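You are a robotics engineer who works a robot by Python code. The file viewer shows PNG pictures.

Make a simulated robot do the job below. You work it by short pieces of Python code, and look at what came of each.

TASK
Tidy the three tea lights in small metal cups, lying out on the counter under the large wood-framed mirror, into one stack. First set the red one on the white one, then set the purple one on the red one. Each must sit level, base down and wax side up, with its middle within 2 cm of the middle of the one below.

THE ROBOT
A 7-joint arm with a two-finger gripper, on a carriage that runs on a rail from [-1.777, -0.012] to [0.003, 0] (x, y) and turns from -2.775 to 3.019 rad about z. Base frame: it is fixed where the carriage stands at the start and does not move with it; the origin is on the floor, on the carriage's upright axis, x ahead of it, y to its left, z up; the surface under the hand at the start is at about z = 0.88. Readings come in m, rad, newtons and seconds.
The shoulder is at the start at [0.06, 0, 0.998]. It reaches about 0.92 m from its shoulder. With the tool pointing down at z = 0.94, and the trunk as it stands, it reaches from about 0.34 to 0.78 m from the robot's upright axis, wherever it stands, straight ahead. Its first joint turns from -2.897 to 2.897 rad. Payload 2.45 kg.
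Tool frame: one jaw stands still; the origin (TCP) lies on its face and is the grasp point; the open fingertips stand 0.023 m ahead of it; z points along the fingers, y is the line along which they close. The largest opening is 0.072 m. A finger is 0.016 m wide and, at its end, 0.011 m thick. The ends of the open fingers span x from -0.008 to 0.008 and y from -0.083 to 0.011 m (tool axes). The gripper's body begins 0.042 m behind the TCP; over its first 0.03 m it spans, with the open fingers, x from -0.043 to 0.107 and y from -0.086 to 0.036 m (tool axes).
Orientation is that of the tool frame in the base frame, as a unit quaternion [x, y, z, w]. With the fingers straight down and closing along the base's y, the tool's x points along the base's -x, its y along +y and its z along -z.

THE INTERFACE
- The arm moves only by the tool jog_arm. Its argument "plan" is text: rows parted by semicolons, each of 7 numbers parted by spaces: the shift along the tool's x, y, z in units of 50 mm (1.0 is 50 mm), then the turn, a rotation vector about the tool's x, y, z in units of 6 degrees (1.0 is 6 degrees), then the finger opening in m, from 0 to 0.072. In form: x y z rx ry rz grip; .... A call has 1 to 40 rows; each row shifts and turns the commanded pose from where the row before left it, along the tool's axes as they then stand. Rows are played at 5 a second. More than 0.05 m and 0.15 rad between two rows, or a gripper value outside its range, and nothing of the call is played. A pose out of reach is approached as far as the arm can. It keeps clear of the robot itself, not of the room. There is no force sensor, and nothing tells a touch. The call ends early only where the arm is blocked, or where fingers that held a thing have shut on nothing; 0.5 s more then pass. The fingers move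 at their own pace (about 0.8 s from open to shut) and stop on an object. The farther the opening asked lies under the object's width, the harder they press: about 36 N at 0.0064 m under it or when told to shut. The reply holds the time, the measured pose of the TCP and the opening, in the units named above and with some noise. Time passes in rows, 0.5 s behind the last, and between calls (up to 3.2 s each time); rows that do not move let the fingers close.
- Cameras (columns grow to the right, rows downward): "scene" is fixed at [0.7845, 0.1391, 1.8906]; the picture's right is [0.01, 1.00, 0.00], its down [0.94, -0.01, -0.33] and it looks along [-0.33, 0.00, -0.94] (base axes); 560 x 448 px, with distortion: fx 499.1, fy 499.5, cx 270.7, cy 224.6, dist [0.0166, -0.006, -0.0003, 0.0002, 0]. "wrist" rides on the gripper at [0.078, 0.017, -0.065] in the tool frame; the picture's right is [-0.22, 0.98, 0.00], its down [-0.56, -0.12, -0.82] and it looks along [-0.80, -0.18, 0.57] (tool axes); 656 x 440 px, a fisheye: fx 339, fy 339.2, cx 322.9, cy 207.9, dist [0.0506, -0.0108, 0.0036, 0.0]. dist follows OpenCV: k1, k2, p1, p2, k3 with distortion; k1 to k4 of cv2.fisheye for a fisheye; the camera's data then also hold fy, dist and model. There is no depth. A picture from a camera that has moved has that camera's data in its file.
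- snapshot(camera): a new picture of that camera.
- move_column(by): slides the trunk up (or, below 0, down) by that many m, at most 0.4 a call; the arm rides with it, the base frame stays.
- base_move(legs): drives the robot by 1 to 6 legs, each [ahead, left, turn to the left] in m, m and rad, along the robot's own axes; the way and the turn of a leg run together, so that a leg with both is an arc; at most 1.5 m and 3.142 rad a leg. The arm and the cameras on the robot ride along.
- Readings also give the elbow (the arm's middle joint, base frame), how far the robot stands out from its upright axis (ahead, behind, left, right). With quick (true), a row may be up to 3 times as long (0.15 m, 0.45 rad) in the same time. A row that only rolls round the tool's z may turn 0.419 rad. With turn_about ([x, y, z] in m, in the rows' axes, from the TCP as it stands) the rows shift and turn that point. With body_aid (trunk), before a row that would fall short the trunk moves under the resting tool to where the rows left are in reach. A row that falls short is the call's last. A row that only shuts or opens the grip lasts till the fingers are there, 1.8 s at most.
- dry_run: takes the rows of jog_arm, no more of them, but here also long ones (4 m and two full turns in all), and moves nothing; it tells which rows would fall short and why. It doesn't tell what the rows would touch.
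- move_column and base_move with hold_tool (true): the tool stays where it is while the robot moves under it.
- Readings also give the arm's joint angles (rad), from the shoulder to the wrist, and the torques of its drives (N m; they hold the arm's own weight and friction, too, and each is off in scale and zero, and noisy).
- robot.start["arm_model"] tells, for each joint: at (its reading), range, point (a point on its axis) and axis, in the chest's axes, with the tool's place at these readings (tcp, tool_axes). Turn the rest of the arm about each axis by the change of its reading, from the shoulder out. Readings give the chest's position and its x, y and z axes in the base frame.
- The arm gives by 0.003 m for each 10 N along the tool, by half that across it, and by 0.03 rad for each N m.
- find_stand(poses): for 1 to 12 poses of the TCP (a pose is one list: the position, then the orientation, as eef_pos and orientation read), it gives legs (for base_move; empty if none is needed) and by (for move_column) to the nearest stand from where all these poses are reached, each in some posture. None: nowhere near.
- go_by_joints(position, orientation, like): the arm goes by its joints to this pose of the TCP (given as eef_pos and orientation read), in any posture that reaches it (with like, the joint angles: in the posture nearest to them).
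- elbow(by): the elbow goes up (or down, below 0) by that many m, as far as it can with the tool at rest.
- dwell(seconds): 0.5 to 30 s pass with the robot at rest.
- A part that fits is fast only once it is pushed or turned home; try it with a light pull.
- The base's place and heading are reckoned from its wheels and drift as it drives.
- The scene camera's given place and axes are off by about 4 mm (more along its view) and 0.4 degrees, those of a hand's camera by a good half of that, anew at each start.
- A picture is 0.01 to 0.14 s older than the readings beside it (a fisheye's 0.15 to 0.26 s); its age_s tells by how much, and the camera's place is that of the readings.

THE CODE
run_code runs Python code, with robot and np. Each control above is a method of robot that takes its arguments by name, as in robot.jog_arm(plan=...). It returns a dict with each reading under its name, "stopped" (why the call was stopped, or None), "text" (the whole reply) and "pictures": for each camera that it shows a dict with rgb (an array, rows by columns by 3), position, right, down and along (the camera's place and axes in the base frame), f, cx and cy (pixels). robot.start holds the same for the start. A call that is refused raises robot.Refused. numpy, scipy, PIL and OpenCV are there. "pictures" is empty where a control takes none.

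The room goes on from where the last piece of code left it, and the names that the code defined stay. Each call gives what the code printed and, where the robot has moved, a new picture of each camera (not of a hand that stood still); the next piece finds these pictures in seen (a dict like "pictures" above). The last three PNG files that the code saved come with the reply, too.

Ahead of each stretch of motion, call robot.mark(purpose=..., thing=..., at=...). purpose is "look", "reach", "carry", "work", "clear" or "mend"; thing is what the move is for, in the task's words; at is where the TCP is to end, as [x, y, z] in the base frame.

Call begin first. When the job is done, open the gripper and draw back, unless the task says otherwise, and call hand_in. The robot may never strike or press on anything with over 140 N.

Request:
begin()

```text
The code runs in /workdir/runs/start0.
time_s: 0.0
eef_pos: [0.4354, -0.0966, 1.1372]
orientation: [0.0, 1.0, 0.001, 0.0]
opening: 0.0721
joint angles: [0.328, 0.08, 0.079, 1.855, -0.415, 1.429, -0.656]
joint torques: [0.06, -12.08, -0.88, -8.08, -0.06, -0.13, -0.01]
elbow: [0.1302, -0.0198, 1.3981]
trunk travel left (down, up): [-0.481, 0.109]
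robot x, y, heading: [0.0018, -0.0009, 0.002]
stands out: [0.498, 1.988, 0.227, 0.218]
chest position: [0.0001, 0.0004, 0.997]
chest axes: [[1.0, 0.0, 0.0], [0.0, 1.0, 0.0], [0.0, 0.0, 1.0]]
at 0 s; pictures: scene, wrist
```

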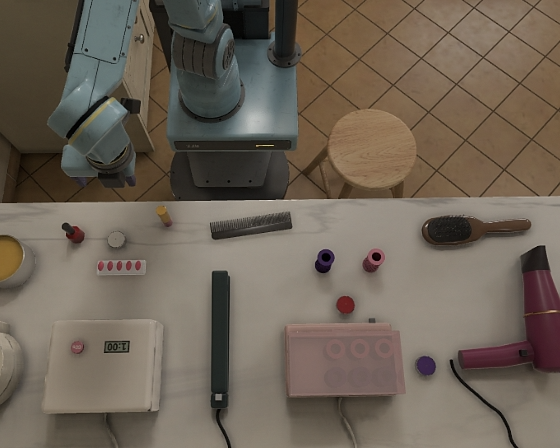

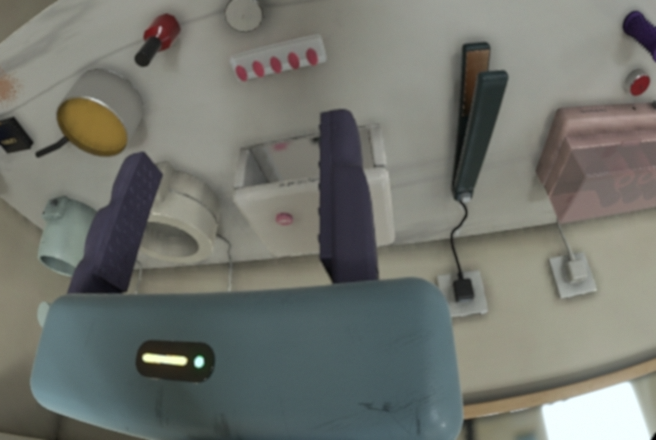

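```python
import cv2
from PIL import Image
from scipy.spatial.transform import Rotation as R
print({k:v for k,v in robot.start.items() if k not in ['pictures','text']})
P0=robot.start['pictures']
for c,p in P0.items():
    print(c,{k:v for k,v in p.items() if k!='rgb'})
Image.fromarray(P0['scene']['rgb']).resize((1680,1344),Image.LANCZOS).save('s.png')
Image.fromarray(P0['wrist']['rgb']).resize((1640,1100),Image.LANCZOS).save('w.png')
```

```text
{'stopped': None, 'time_s': 0.0, 'eef_pos': [0.4354, -0.0966, 1.1372], 'orientation': [0.0, 1.0, 0.001, 0.0], 'opening': 0.0721, 'joint angles': [0.328, 0.08, 0.079, 1.855, -0.415, 1.429, -0.656], 'joint torques': [0.06, -12.08, -0.88, -8.08, -0.06, -0.13, -0.01], 'elbow': [0.1302, -0.0198, 1.3981], 'trunk travel left (down, up)': [-0.481, 0.109], 'robot x, y, heading': [0.0018, -0.0009, 0.002], 'stands out': [0.498, 1.988, 0.227, 0.218], 'chest position': [0.0001, 0.0004, 0.997], 'chest axes': [[1.0, 0.0, 0.0], [0.0, 1.0, 0.0], [0.0, 0.0, 1.0]], 'arm_model': {'at': [0.32865, 0.08029, 0.07906, 1.85494, -0.41609, 1.4289, -0.65677], 'range': [[-2.86234, 2.86234], [-1.46608, 2.05949], [-2.56563, 2.56563], [0.03491, 2.56563], [-2.86234, 2.86234], [-2.86234, 2.86234], [-3.00197, 3.00197]], 'point': [[0.06, 0.0, -0.1684], [0.06, 0.0, 0.0], [0.0692, -0.0031, 0.1214], [0.1278, -0.0199, 0.4015], [0.2349, -0.0473, 0.4003], [0.4346, -0.0977, 0.3218], [0.4346, -0.0977, 0.2518]], 'axis': [[0.0, 0.0, -1.0], [0.3228, 0.9465, 0.0], [0.076, -0.0259, 0.9968], [0.2474, 0.9689, 0.0063], [0.9059, -0.229, -0.3562], [0.5288, 0.6857, -0.5002], [0.0, 0.0, -1.0]], 'slides': [False, False, False, False, False, False, False], 'tcp': [0.4346, -0.0977, 0.1402], 'tool_axes': [[-1.0, 0.0, 0.0], [0.0, 1.0, 0.0], [0.0, 0.0, -1.0]]}}
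scene {'position': array([0.7845, 0.1391, 1.8906]), 'right': array([0.0074, 1.    , 0.    ]), 'down': array([ 0.943 , -0.0069, -0.3327]), 'along': array([-0.3327,  0.0025, -0.943 ]), 'f': 499.1, 'cx': 270.7, 'cy': 224.6, 'fy': 499.5, 'dist': array([ 0.0166, -0.006 , -0.0003,  0.0002,  0.    ]), 'model': 'radial', 'age_s': 0.111}
wrist {'position': array([ 0.3577, -0.0795,  1.2038]), 'right': array([2.167e-01, 9.762e-01, 3.000e-04]), 'down': array([ 0.5601, -0.1246,  0.819 ]), 'along': array([ 0.7996, -0.1773, -0.5738]), 'f': 339.0, 'cx': 322.9, 'cy': 207.9, 'fy': 339.2, 'dist': array([ 0.0506, -0.0108,  0.0036,  0.    ]), 'model': 'fisheye', 'age_s': 0.203}
at 0 s; pictures: s.png, w.png
```

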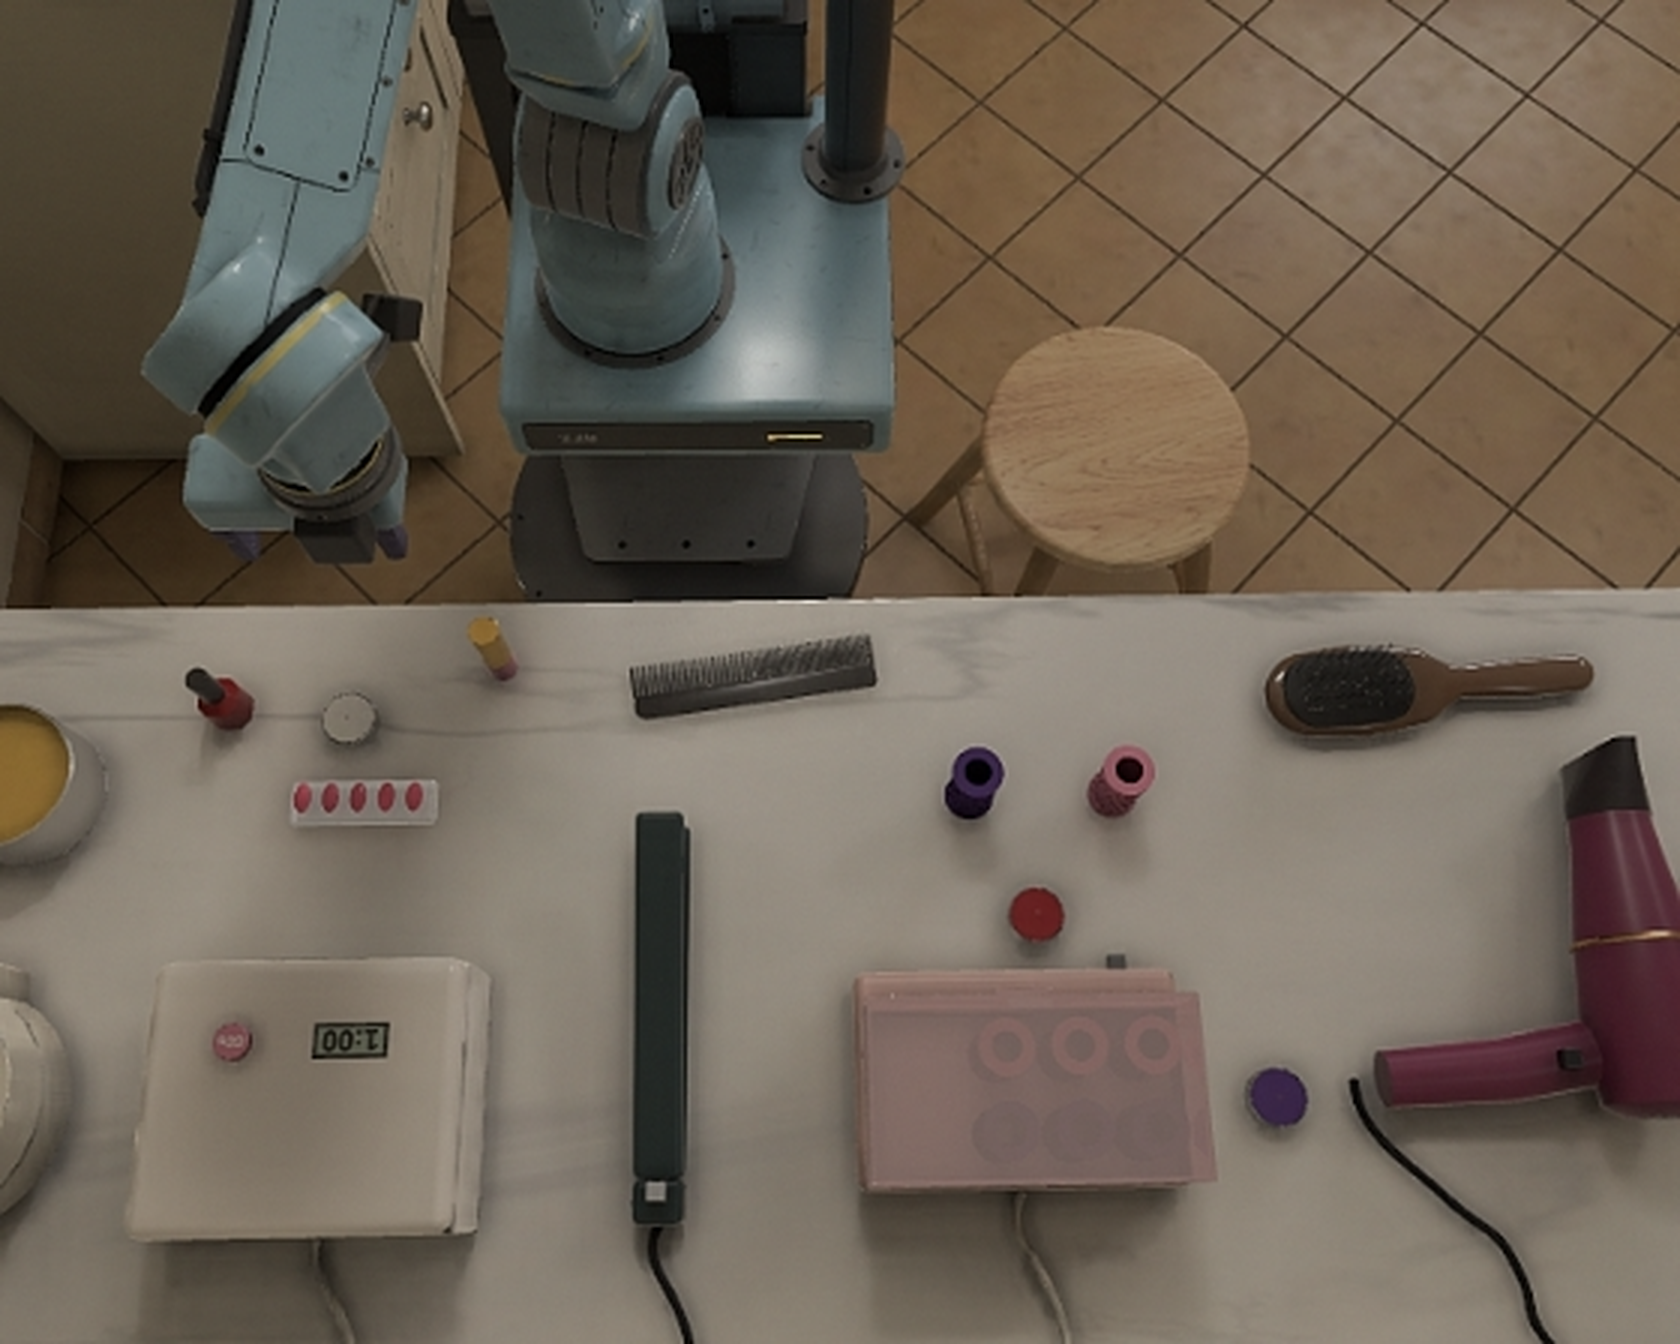

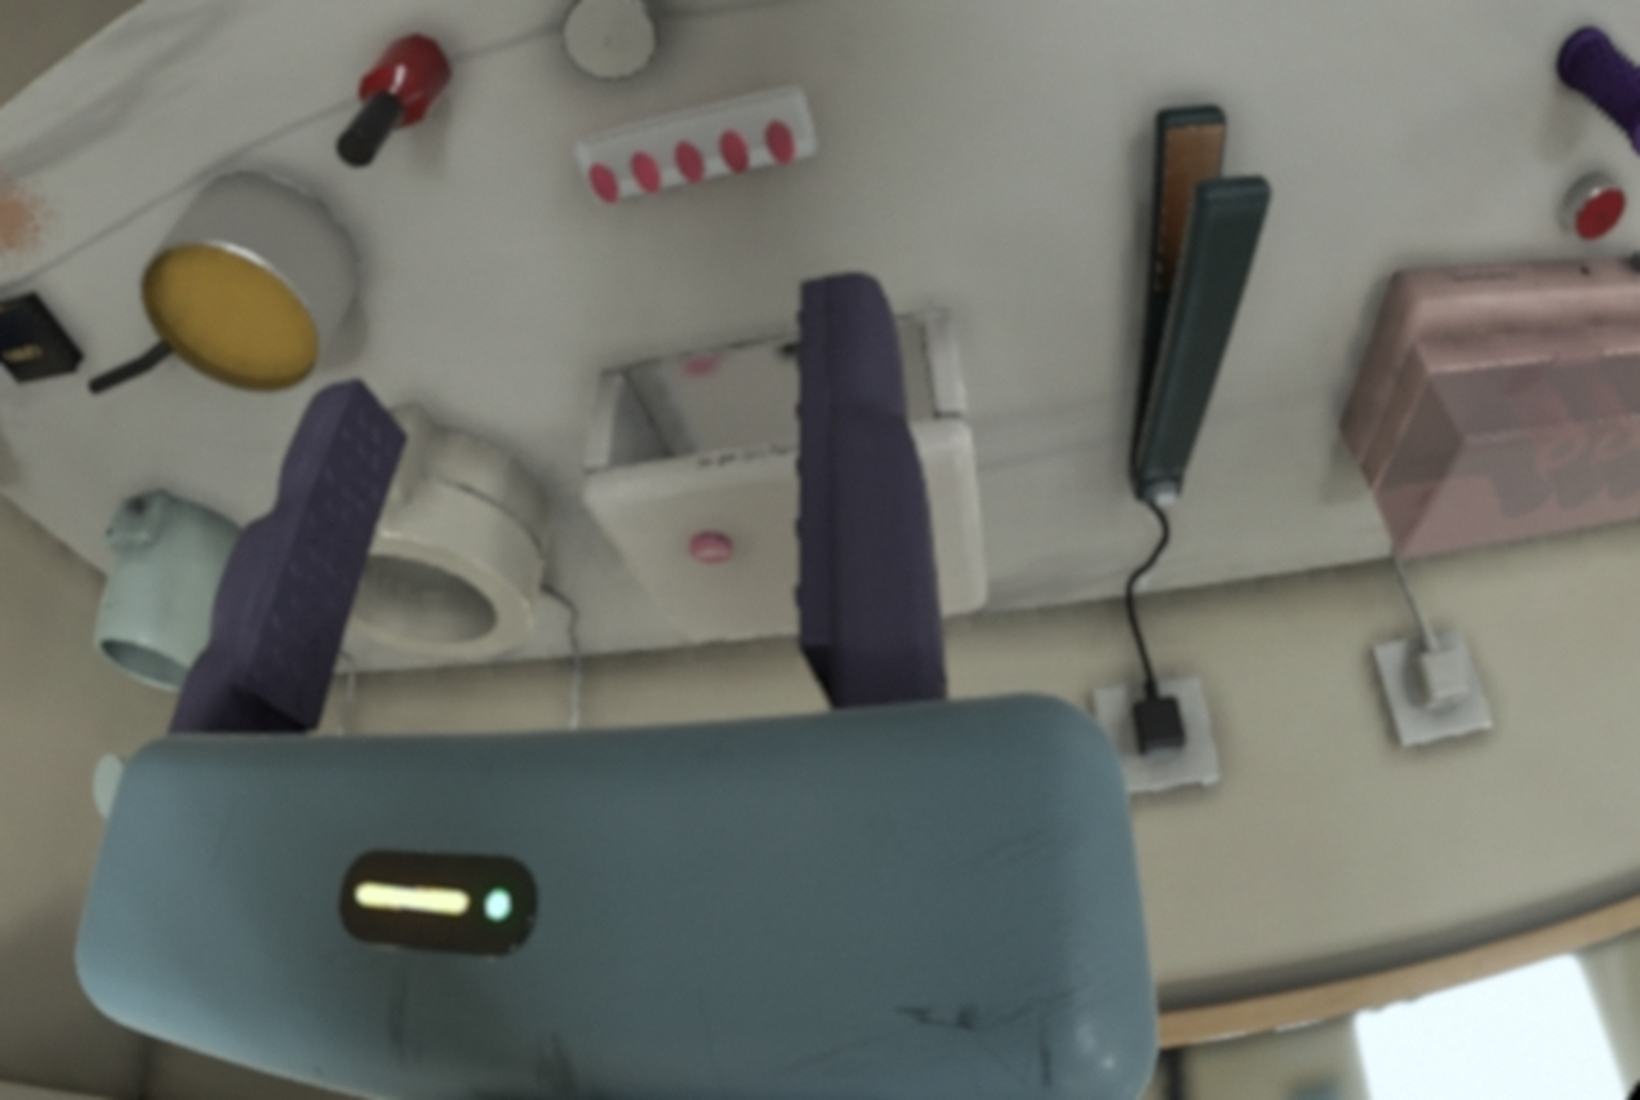

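```python
def snap(c,n=1):
    ims=[]
    for i in range(n):
        r=robot.snapshot(camera=c)
        p=r['pictures'][c]
        ims.append(p['rgb'].astype(float))
    p=dict(p); p['rgb']=np.clip(np.mean(ims,0),0,255).astype(np.uint8)
    return p
def K(p): return np.array([[p['f'],0,p['cx']],[0,p['fy'],p['cy']],[0,0,1.]])
def Rc(p):
    M=np.array([p['right'],p['down'],p['along']]).T
    u,s,vt=np.linalg.svd(M); return u@vt
def ray(p,uv):
    a=np.array(uv,float).reshape(-1,1,2)
    if p['model']=='fisheye': n=cv2.fisheye.undistortPoints(a,K(p),np.array(p['dist'],float))
    else: n=cv2.undistortPoints(a,K(p),np.array(p['dist'],float))
    d=Rc(p)@np.array([n[0,0,0],n[0,0,1],1]); return d/np.linalg.norm(d)
def onz(p,uv,z):
    d=ray(p,uv); o=np.array(p['position']); return o+d*(z-o[2])/d[2]
def proj(p,X):
    X=np.array(X,float).reshape(-1,3)
    Xc=(X-p['position'])@Rc(p)
    if p['model']=='fisheye':
        r=np.hypot(Xc[:,0],Xc[:,1]); th=np.arctan2(r,Xc[:,2]); k=p['dist']
        td=th*(1+k[0]*th**2+k[1]*th**4+k[2]*th**6+k[3]*th**8)
        return np.c_[p['f']*td*Xc[:,0]/r+p['cx'],p['fy']*td*Xc[:,1]/r+p['cy']]
    u,_=cv2.projectPoints(Xc.reshape(-1,1,3),np.zeros(3),np.zeros(3),K(p),np.array(p['dist'],float))
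    return u.reshape(-1,2)
def tri(*obs):
    A=np.zeros((3,3));b=np.zeros(3)
    for p,uv in obs:
        d=ray(p,uv);M=np.eye(3)-np.outer(d,d);A+=M;b+=M@p['position']
    X=np.linalg.solve(A,b)
    return X.round(4),[ (proj(p,X)[0]-uv).round(1) for p,uv in obs]
def crop(p,x0,y0,x1,y1,s,name,gain=1.0):
    im=np.clip(p['rgb'][y0:y1,x0:x1].astype(float)*gain,0,255).astype(np.uint8)
    im=cv2.resize(im,None,fx=s,fy=s,interpolation=cv2.INTER_CUBIC)
    st=10 if s>=6 else 20
    for x in range((x0//st+1)*st,x1,st):
        X=int((x-x0+.5)*s); cv2.line(im,(X,0),(X,8),(255,255,0),1); cv2.putText(im,str(x),(X-12,22),0,0.4,(255,255,0),1)
    for y in range((y0//st+1)*st,y1,st):
        Y=int((y-y0+.5)*s); cv2.line(im,(0,Y),(8,Y),(255,255,0),1); cv2.putText(im,str(y),(10,Y+4),0,0.4,(255,255,0),1)
    if name: Image.fromarray(im).save(name)
    return im
S0=snap('scene',6); W0=snap('wrist',6)
crop(S0,275,235,475,410,7,'a.png',1.4)
crop(S0,50,190,190,290,9,'b.png',1.4)
crop(W0,520,0,656,230,6,'c.png',1.4)
print('white',tri((S0,(116,239)),(W0,(243.5,14))))
print('red',tri((S0,(345.3,304.3)),(W0,(639.5,85))))
print('button',tri((S0,(77,347)),(W0,(284,219))))
print('nail mid',tri((S0,(119,265.5)),(W0,(275.5,64.5))))
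for n,uv in dict(w=(116,239),r=(345.3,304.3),p=(426,365.3)).items(): print(n,onz(S0,uv,0.895))
```

```text
white (array([ 0.464 , -0.1794,  0.8983]), [array([0.7, 0.1]), array([-1.5,  0.6])])
red (array([0.6038, 0.2894, 0.8958]), [array([-0.1,  0.1]), array([ 0.2, -0.1])])
button (array([ 0.6907, -0.2045,  0.9746]), [array([1. , 0.1]), array([-1.2,  0.5])])
nail mid (array([ 0.5225, -0.1659,  0.9041]), [array([0.8, 0. ]), array([-1.5,  0.6])])
w [ 0.46280707 -0.18201258  0.895     ]
r [0.60335317 0.28974687 0.895     ]
p [0.7216345  0.43765011 0.895     ]
at 0 s; pictures: a.png, b.png, c.png
```

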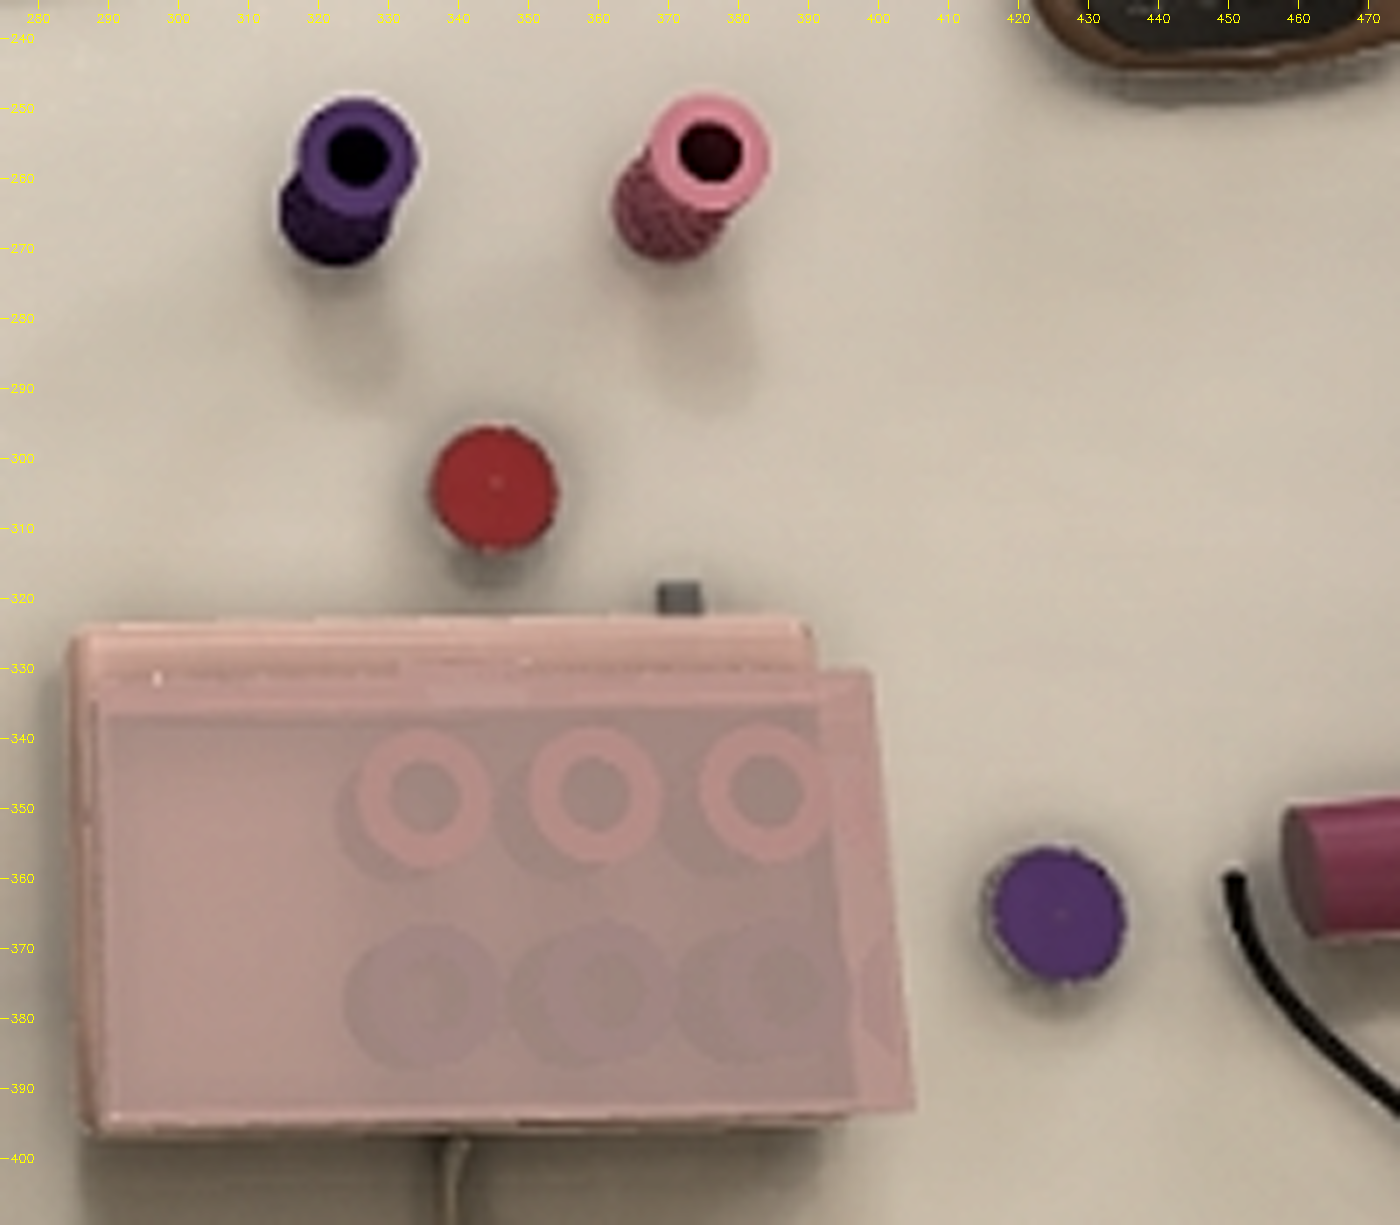

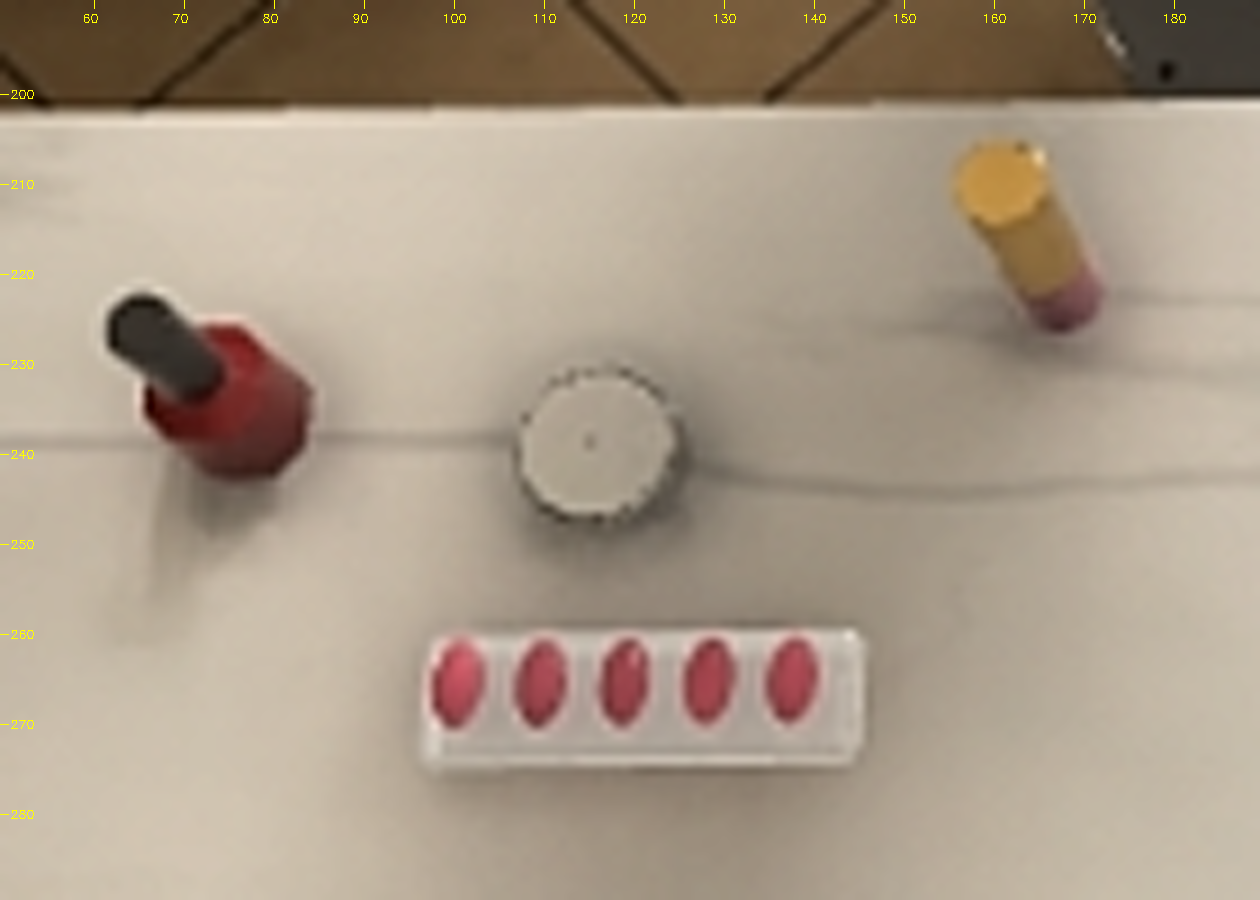

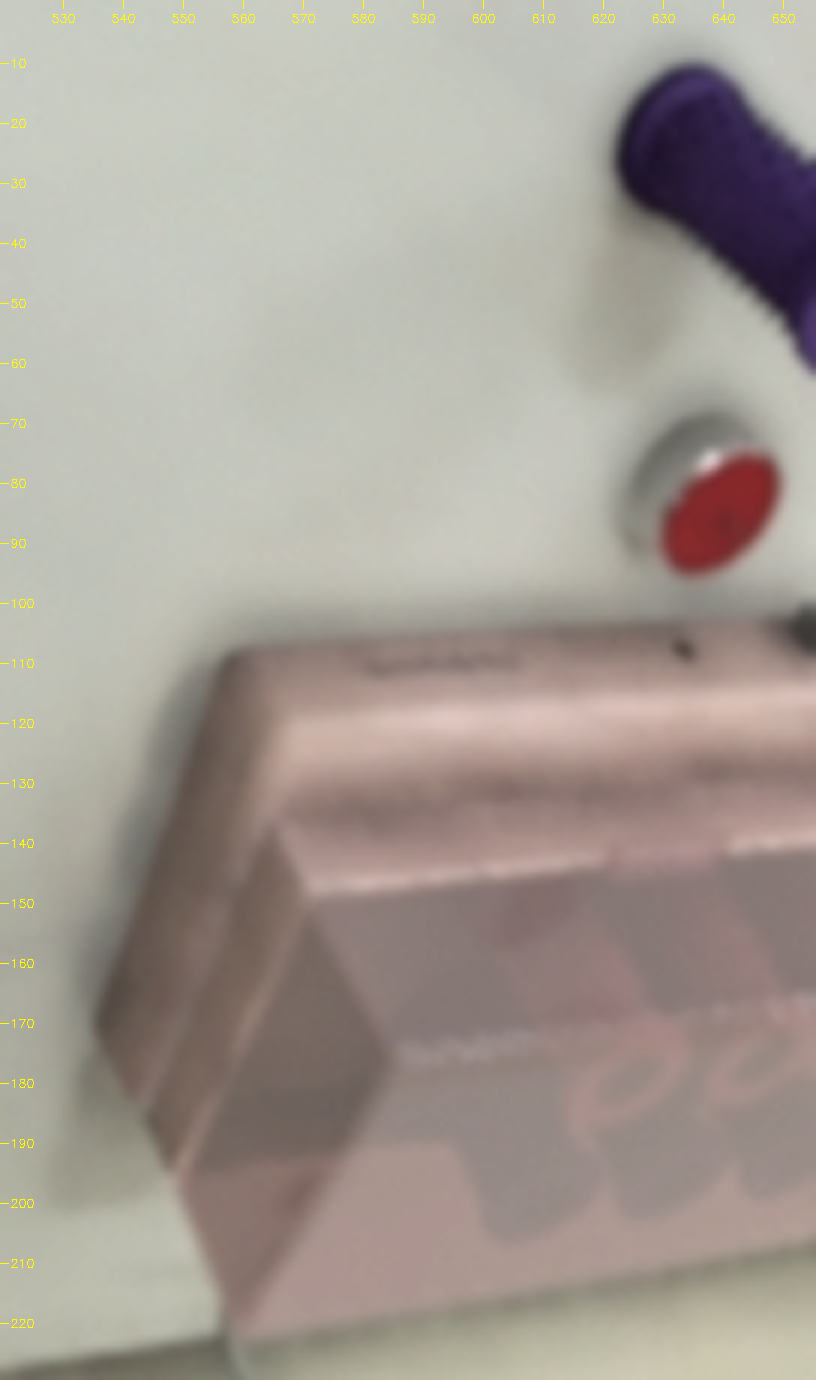

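```python
print('lid NL',tri((S0,(288,331.7)),(W0,(585.5,175.5))))
print('lid FL',tri((S0,(289.5,394)),(W0,(559,222.5))))
print('polish top',tri((S0,(65,226)),(W0,(142,59))))
print('straightener top',tri((S0,(212.5,271.5)),(W0,(480,75))))
for z in (0.99,1.0,1.01):
    print(z,[onz(S0,uv,z).round(3)[:2] for uv in [(288,331.7),(399,330.3),(405.5,393),(289.5,394)]])
print('base',[onz(S0,uv,0.91).round(3)[:2] for uv in [(284.5,323.5),(390.5,322.5),(286,397)]])
print('switch',[onz(S0,uv,0.90).round(3)[:2] for uv in [(368.5,317.7),(375,317.7)]])
def vert(p,uvb,uvt,z0=0.88):
    B=onz(p,uvb,z0)
    zs=np.linspace(z0,z0+0.25,251)
    e=[np.linalg.norm(proj(p,[B[0],B[1],z])[0]-uvt) for z in zs]
    return B.round(4),zs[np.argmin(e)].round(3),min(e).round(2)
print('roller purple',vert(S0,(322.4,264.8),(325.6,257)))
print('roller pink',vert(S0,(370,264.2),(376,256.3)))
print('lipstick',vert(S0,(167.3,222),(160.7,210)))
print('polish',vert(S0,(77,236),(65,226)))
print('dryer handle',[onz(S0,uv,0.90).round(3)[:2] for uv in [(458,350),(460,368),(530,360)]])
print('cord',onz(S0,(451,360),0.885))
crop(W0,100,0,360,120,6,'a.png',1.3)
crop(S0,30,60,170,200,8,'b.png',1.5)
crop(W0,0,90,480,440,3,'c.png',1.5)
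```

```text
lid NL (array([0.6678, 0.171 , 0.9829]), [array([ 0., -0.]), array([-0.1,  0. ])])
lid FL (array([0.773 , 0.172 , 0.9836]), [array([ 0.3, -0.2]), array([-0.3,  0.1])])
polish top (array([ 0.4541, -0.2654,  0.951 ]), [array([1.1, 0.5]), array([-2.4,  0.6])])
straightener top (array([0.5454, 0.0279, 0.9414]), [array([ 0.3, -0.2]), array([-0.6,  0.3])])
0.99 [array([0.669, 0.171]), array([0.668, 0.368]), array([0.773, 0.369]), array([0.773, 0.171])]
1.0 [array([0.67, 0.17]), array([0.669, 0.366]), array([0.773, 0.367]), array([0.773, 0.171])]
1.01 [array([0.671, 0.17 ]), array([0.67 , 0.363]), array([0.773, 0.364]), array([0.774, 0.171])]
base [array([0.643, 0.167]), array([0.642, 0.373]), array([0.778, 0.168])]
switch [array([0.631, 0.333]), array([0.631, 0.346])]
roller purple (array([0.5177, 0.249 , 0.88  ]), np.float64(0.94), np.float64(0.23))
roller pink (array([0.5171, 0.3484, 0.88  ]), np.float64(0.941), np.float64(0.21))
lipstick (array([ 0.4204, -0.0805,  0.88  ]), np.float64(0.951), np.float64(0.3))
polish (array([ 0.4507, -0.2701,  0.88  ]), np.float64(0.945), np.float64(0.14))
dryer handle [array([0.694, 0.501]), array([0.727, 0.5  ]), array([0.713, 0.635])]
cord [0.71133028 0.49023954 0.885     ]
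at 0 s; pictures: a.png, b.png, c.png
```

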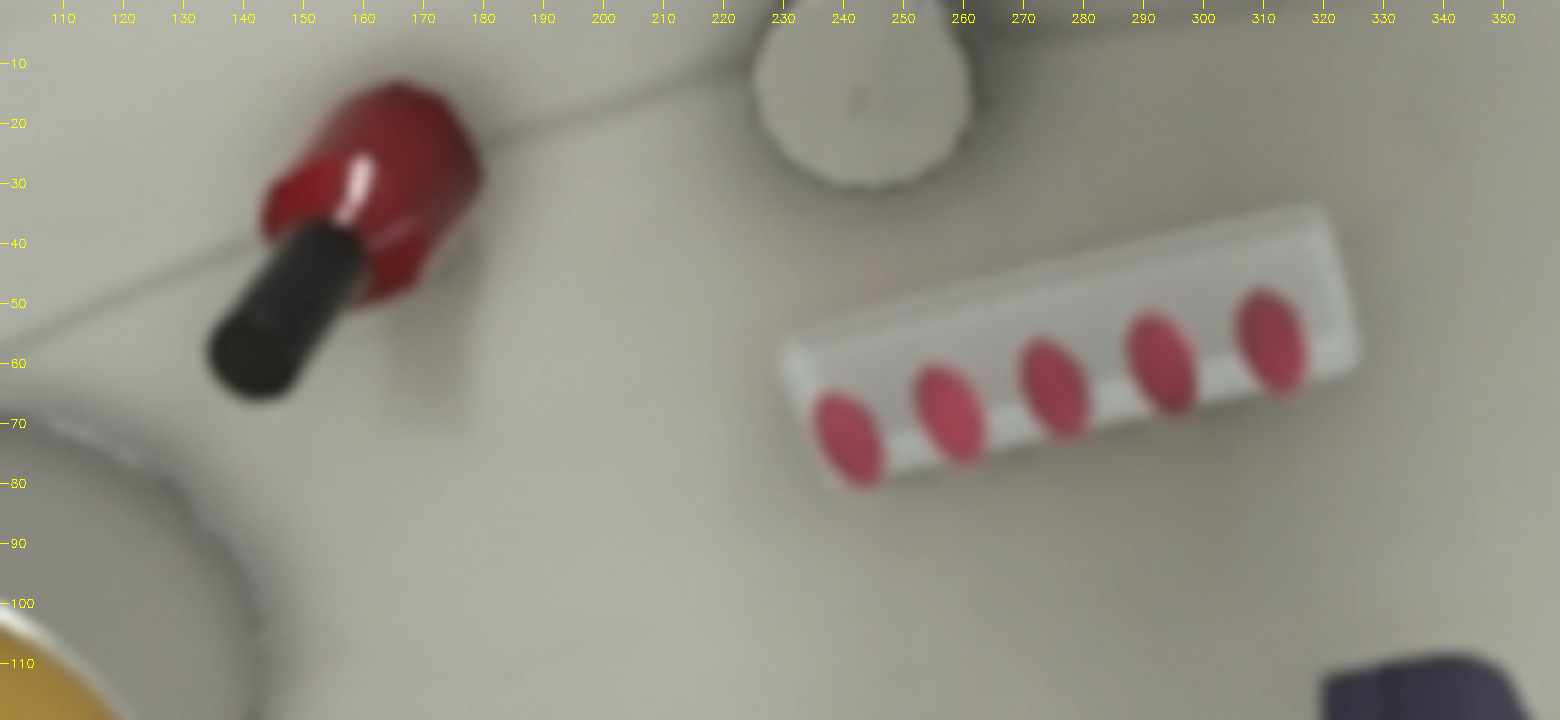

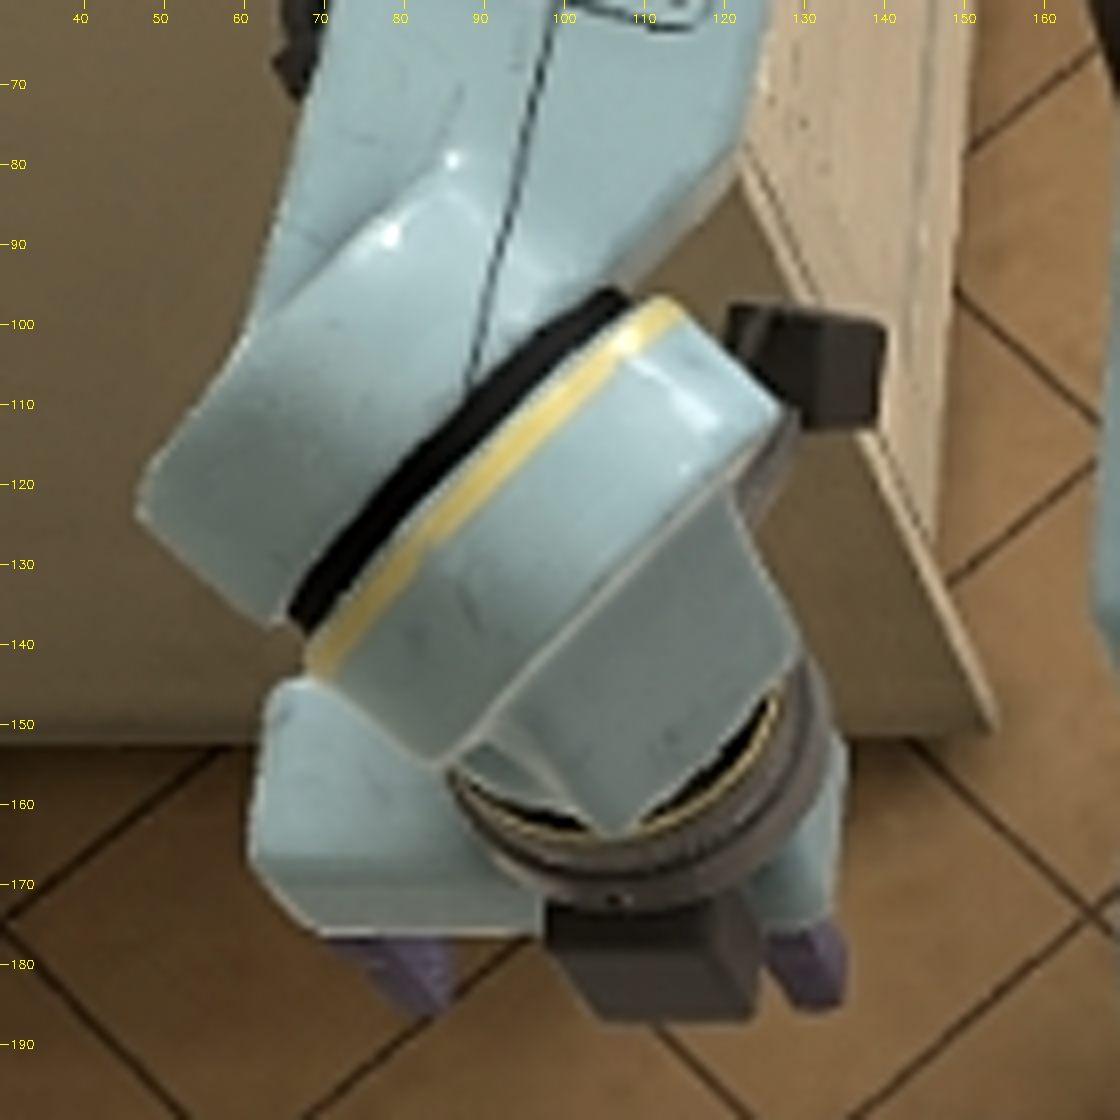

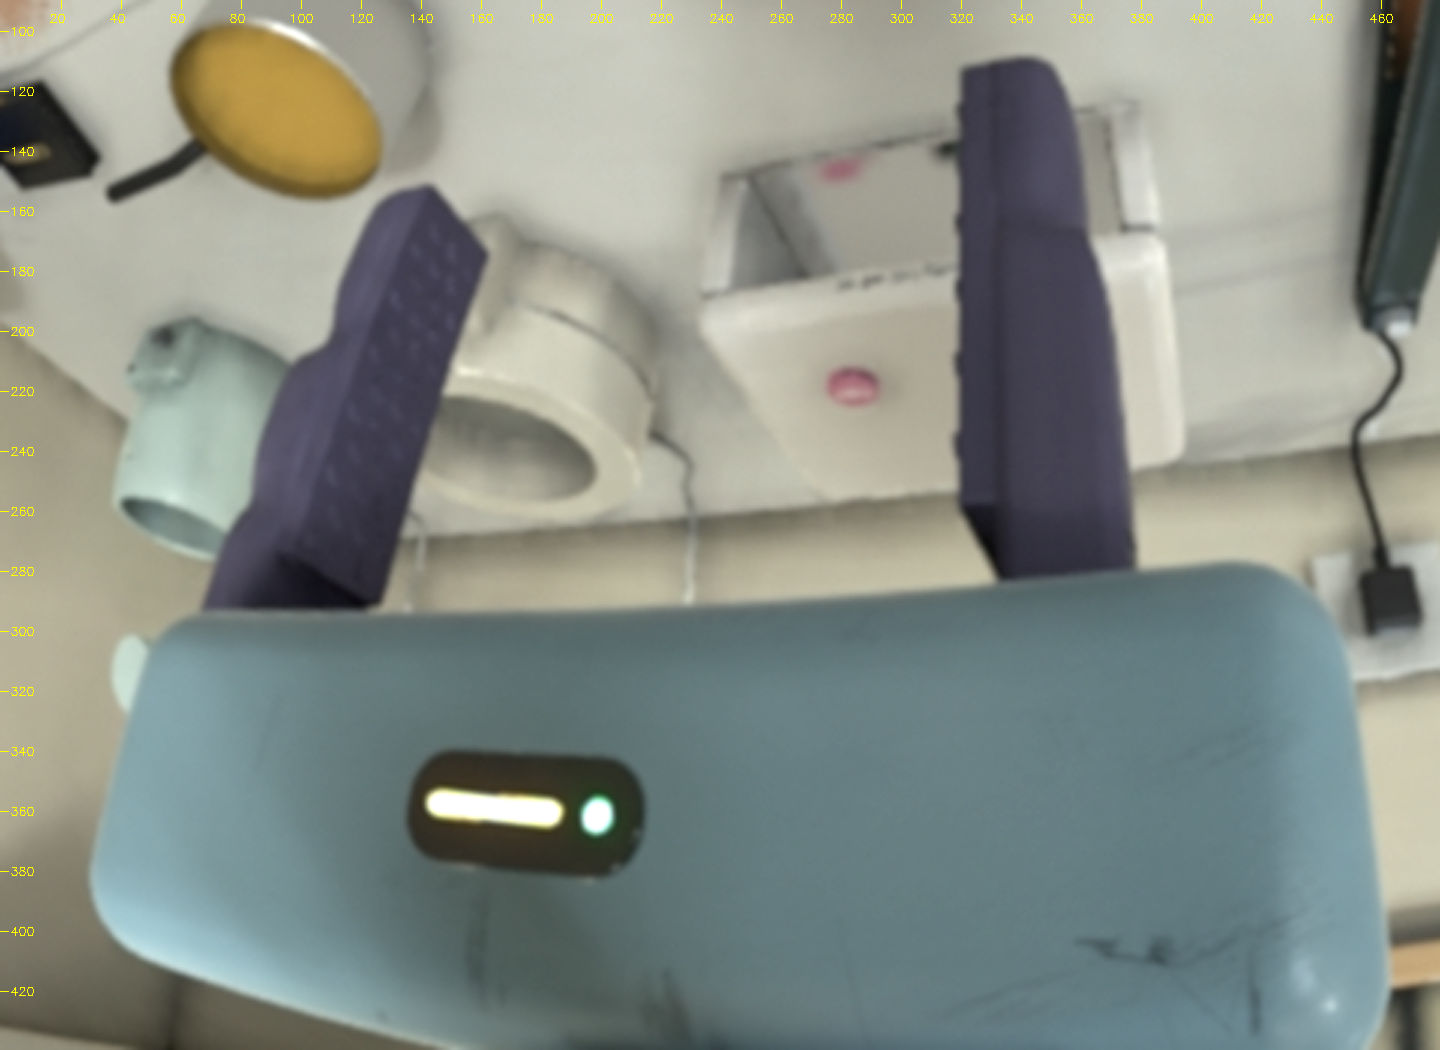

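```python
R0=R.from_quat([0,1,0,0])
def ori(yaw,tilt):  # yaw about z, tilt: fingers lean away from the robot
    return R.from_euler('z',yaw,degrees=True)*R.from_euler('y',-tilt,degrees=True)*R0
print(ori(0,30).as_matrix().round(2))
st=robot.start
cmd={'p':np.array(st['eef_pos']),'R':R.from_quat(st['orientation']),'g':0.072}
rs=[robot.snapshot(camera='scene') for i in range(6)]
print([r.get('eef_pos') for r in rs],[r.get('orientation') for r in rs])
T=lambda v: cmd['p']+cmd['R'].apply(v)
for n,v in dict(f1=[.008,0,.023],f2=[-.008,0,.023],f3=[.008,.011,.023],m1=[.008,-.072,.023],m2=[-.008,-.072,.023],m3=[.008,-.083,.023]).items():
    print(n,proj(W0,T(v)).round(1),proj(S0,T(v)).round(1))
Ti=lambda X: cmd['R'].inv().apply(X-cmd['p']).round(4)
print('body lower front',[Ti(onz(S0,uv,1.1372+0.042)) for uv in [(68,176),(133,175)]])
for h in (0.06,0.07,0.08,0.09):
    print(h,'body upper',[Ti(onz(S0,uv,1.1372+h)) for uv in [(61,166),(64,145)]],'cam',[Ti(onz(S0,uv,1.1372+h)) for uv in [(121,97.5),(132,97.5),(140,100),(139.5,113)]])
def rows_for(poses,c=None):
    c=c or cmd
    p,Q=c['p'].copy(),c['R']; out=[]
    for P,Rn,g in poses:
        d=Q.inv().apply(P-p)/0.05; rv=(Q.inv()*Rn).as_rotvec()/np.radians(6)
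        out.append(' '.join('%.5f'%v for v in [*d,*rv])+' %.4f'%g); p,Q=np.array(P),Rn
    return '; '.join(out)
def tcp_for(center,Q,gap=0.004,ahead=0.015,rad=0.019):
    return np.array(center)+Q.apply([0,rad+gap,-ahead])
RED=np.array([0.6036,0.2895,0.89]);PUR=np.array([0.7216,0.4376,0.89]);WHI=np.array([0.4635,-0.180,0.89])
for yaw,t in [(0,30),(5,30),(10,26),(10,30),(15,25)]:
    Q=ori(yaw,t);Qr=ori(10,0);Qw=ori(0,0);Qw2=ori(0,t)
    ps=[(tcp_for(RED,Qr)+[0,0,.08],Qr,.054),(tcp_for(RED,Qr),Qr,.054),(tcp_for(RED,Qr)+[0,0,.1],Qr,.054),(tcp_for(WHI,Qw)+[0,0,.1],Qw,.054),(tcp_for(WHI,Qw)+[0,0,.016],Qw,.054),(tcp_for(WHI,Qw)+[0,0,.1],Qw,.054),
        (tcp_for(PUR,Q)+[-.03,0,.1],Q,.054),(tcp_for(PUR,Q),Q,.054),(tcp_for(PUR,Q)+[-.03,0,.12],Q,.054),(tcp_for(WHI,Qw2)+[0,0,.12],Qw2,.054),(tcp_for(WHI,Qw2)+[0,0,.03],Qw2,.054)]
    r=robot.dry_run(plan=rows_for(ps)); print(yaw,t,r['text'])
```

```text
[[-0.87  0.    0.5 ]
 [ 0.    1.    0.  ]
 [-0.5   0.   -0.87]]
[None, None, None, None, None, None] [None, None, None, None, None, None]
f1 [[318.2 111. ]] [[130.7 179.4]]
f2 [[328.1 144.4]] [[129.9 188.1]]
f3 [[350.8 105.6]] [[137.1 179.4]]
m1 [[142.7 149.3]] [[ 88.2 179.7]]
m2 [[163.5 174.3]] [[ 87.1 188.4]]
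m3 [[123.1 154.6]] [[ 81.7 179.7]]
body lower front [array([-0.0155, -0.0782, -0.0422]), array([-0.0144,  0.0229, -0.042 ])]
0.06 body upper [array([-0.007 , -0.083 , -0.0602]), array([ 0.0291, -0.0831, -0.0602])] cam [array([ 0.1146, -0.0024, -0.06  ]), array([ 0.1146,  0.0153, -0.06  ]), array([ 0.1098,  0.0286, -0.0599]), array([ 0.0858,  0.0296, -0.0599])]
0.07 body upper [array([-0.0119, -0.0784, -0.0702]), array([ 0.0236, -0.0784, -0.0702])] cam [array([ 0.108,  0.001, -0.07 ]), array([ 0.1079,  0.0185, -0.07  ]), array([ 0.1032,  0.0316, -0.0699]), array([ 0.0795,  0.0326, -0.0699])]
0.08 body upper [array([-0.0169, -0.0738, -0.0801]), array([ 0.0182, -0.0738, -0.0801])] cam [array([ 0.1013,  0.0045, -0.08  ]), array([ 0.1012,  0.0217, -0.08  ]), array([ 0.0966,  0.0346, -0.0799]), array([ 0.0732,  0.0356, -0.0799])]
0.09 body upper [array([-0.0218, -0.0691, -0.0901]), array([ 0.0127, -0.0692, -0.0901])] cam [array([ 0.0946,  0.008 , -0.09  ]), array([ 0.0945,  0.0249, -0.09  ]), array([ 0.09  ,  0.0376, -0.0899]), array([ 0.0669,  0.0386, -0.0899])]
0 30 every row is in reach
5 30 every row is in reach
10 26 every row is in reach
10 30 every row is in reach
15 25 every row is in reach
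at 0 s; pictures: scene, wrist
```

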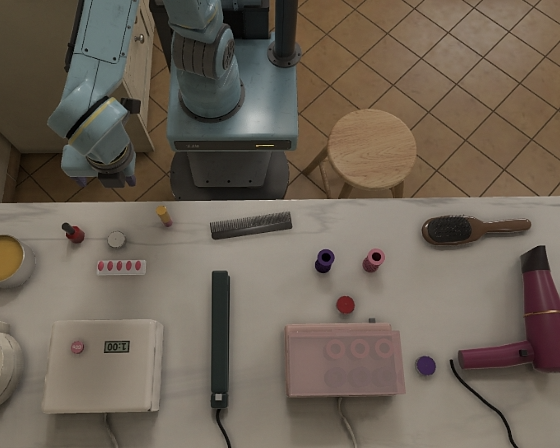

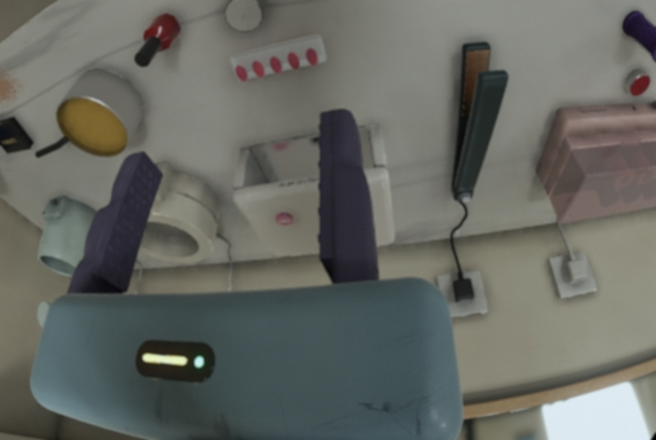

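```python
from scipy.special import comb
from scipy.spatial.transform import Slerp
def bez(ctrl,n=400):
    c=np.array(ctrl,float);m=len(c)-1;t=np.linspace(0,1,n)[:,None]
    return sum(comb(m,i)*t**i*(1-t)**(m-i)*c[i] for i in range(m+1))
def sm(x): x=np.clip(x,0,1); return x*x*(3-2*x)
def path(pts,Q1,g1,n,rot=(0,1),gr=(0,1),c=None):
    c=c or cmd
    s=np.r_[0,np.cumsum(np.linalg.norm(np.diff(pts,axis=0),axis=1))]; s/=s[-1]
    sl=Slerp([0,1],R.concatenate([c['R'],Q1])); out=[]
    for k in range(1,n+1):
        u=sm(k/n)
        P=np.array([np.interp(u,s,pts[:,i]) for i in range(3)])
        a=sm((u-rot[0])/(rot[1]-rot[0])) if rot!=(0,1) else u
        g=c['g'] if u<gr[0] else g1
        out.append((P,sl(a),g))
    return out
def stats(ps):
    p,Q=cmd['p'],cmd['R'];d=[];a=[]
    for P,Rn,g in ps: d.append(np.linalg.norm(P-p));a.append((Q.inv()*Rn).magnitude());p,Q=P,Rn
    return len(ps),round(max(d),4),round(max(a),3)
def go(ps):
    global last
    print(stats(ps))
    r=robot.jog_arm(plan=rows_for(ps)); last=r
    cmd['p'],cmd['R'],cmd['g']=np.array(ps[-1][0]),ps[-1][1],ps[-1][2]
    print(r['text']); print('stopped',r['stopped'],'pos err',(np.array(r['eef_pos'])-cmd['p']).round(4),'rot err deg',np.degrees((R.from_quat(r['orientation'])*cmd['R'].inv()).as_rotvec()).round(2))
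    return r
Qr=ori(15,0)
RED=np.array([0.605,0.290,0.891])
gr=tcp_for(RED,Qr); pre=gr+[0,0,0.06]
pts=bez([cmd['p'],cmd['p']+[0.06,0.15,-0.01],pre+[-0.01,-0.02,0.13],pre])
ps=path(pts,Qr,0.054,17,gr=(0.3,1))
print(np.array([p[0] for p in ps]).round(3))
print(robot.dry_run(plan=rows_for(ps))['text'])
robot.mark(purpose='reach',thing='red tea light',at=gr.round(4).tolist())
go(ps)
W1=snap('wrist',4);S1=snap('scene',3)
crop(W1,100,0,500,300,4,'a.png',1.3)
print(proj(W1,[0.605,0.290,0.896]))
```

```text
[[ 0.437 -0.092  1.137]
 [ 0.442 -0.079  1.136]
 [ 0.451 -0.058  1.134]
 [ 0.461 -0.032  1.132]
 [ 0.474 -0.     1.128]
 [ 0.488  0.035  1.123]
 [ 0.503  0.074  1.117]
 [ 0.519  0.113  1.108]
 [ 0.535  0.153  1.098]
 [ 0.55   0.191  1.084]
 [ 0.564  0.227  1.068]
 [ 0.576  0.258  1.049]
 [ 0.586  0.282  1.027]
 [ 0.593  0.299  1.004]
 [ 0.597  0.308  0.984]
 [ 0.599  0.311  0.971]
 [ 0.599  0.312  0.966]]
every row is in reach
(17, np.float64(0.0441), 0.023)
time_s: 3.9
eef_pos: [0.5971, 0.3113, 0.9649]
orientation: [-0.132, 0.991, -0.002, -0.001]
opening: 0.0539
joint angles: [-0.374, 0.801, 0.284, 1.248, -0.6, 1.328, 0.037]
joint torques: [0.95, -25.14, 0.56, -7.75, -0.08, -0.01, -0.07]
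elbow: [0.3524, 0.1261, 1.2554]
joints allow a turn about the tool's z of: [4.712, -3.316]
trunk travel left (down, up): [-0.481, 0.109]
robot x, y, heading: [0.0018, -0.0009, 0.002]
stands out: [0.653, 1.988, 0.372, 0.219]
chest position: [0.0, 0.0004, 0.997]
chest axes: [[1.0, 0.0, 0.0001], [0.0, 1.0, 0.0], [-0.0001, 0.0, 1.0]]
stopped None pos err [-0.0019 -0.0009 -0.0011] rot err deg [-0.24  0.08  0.17]
[[277.05671673  74.30160004]]
at 4 s; pictures: scene, wrist, a.png
```

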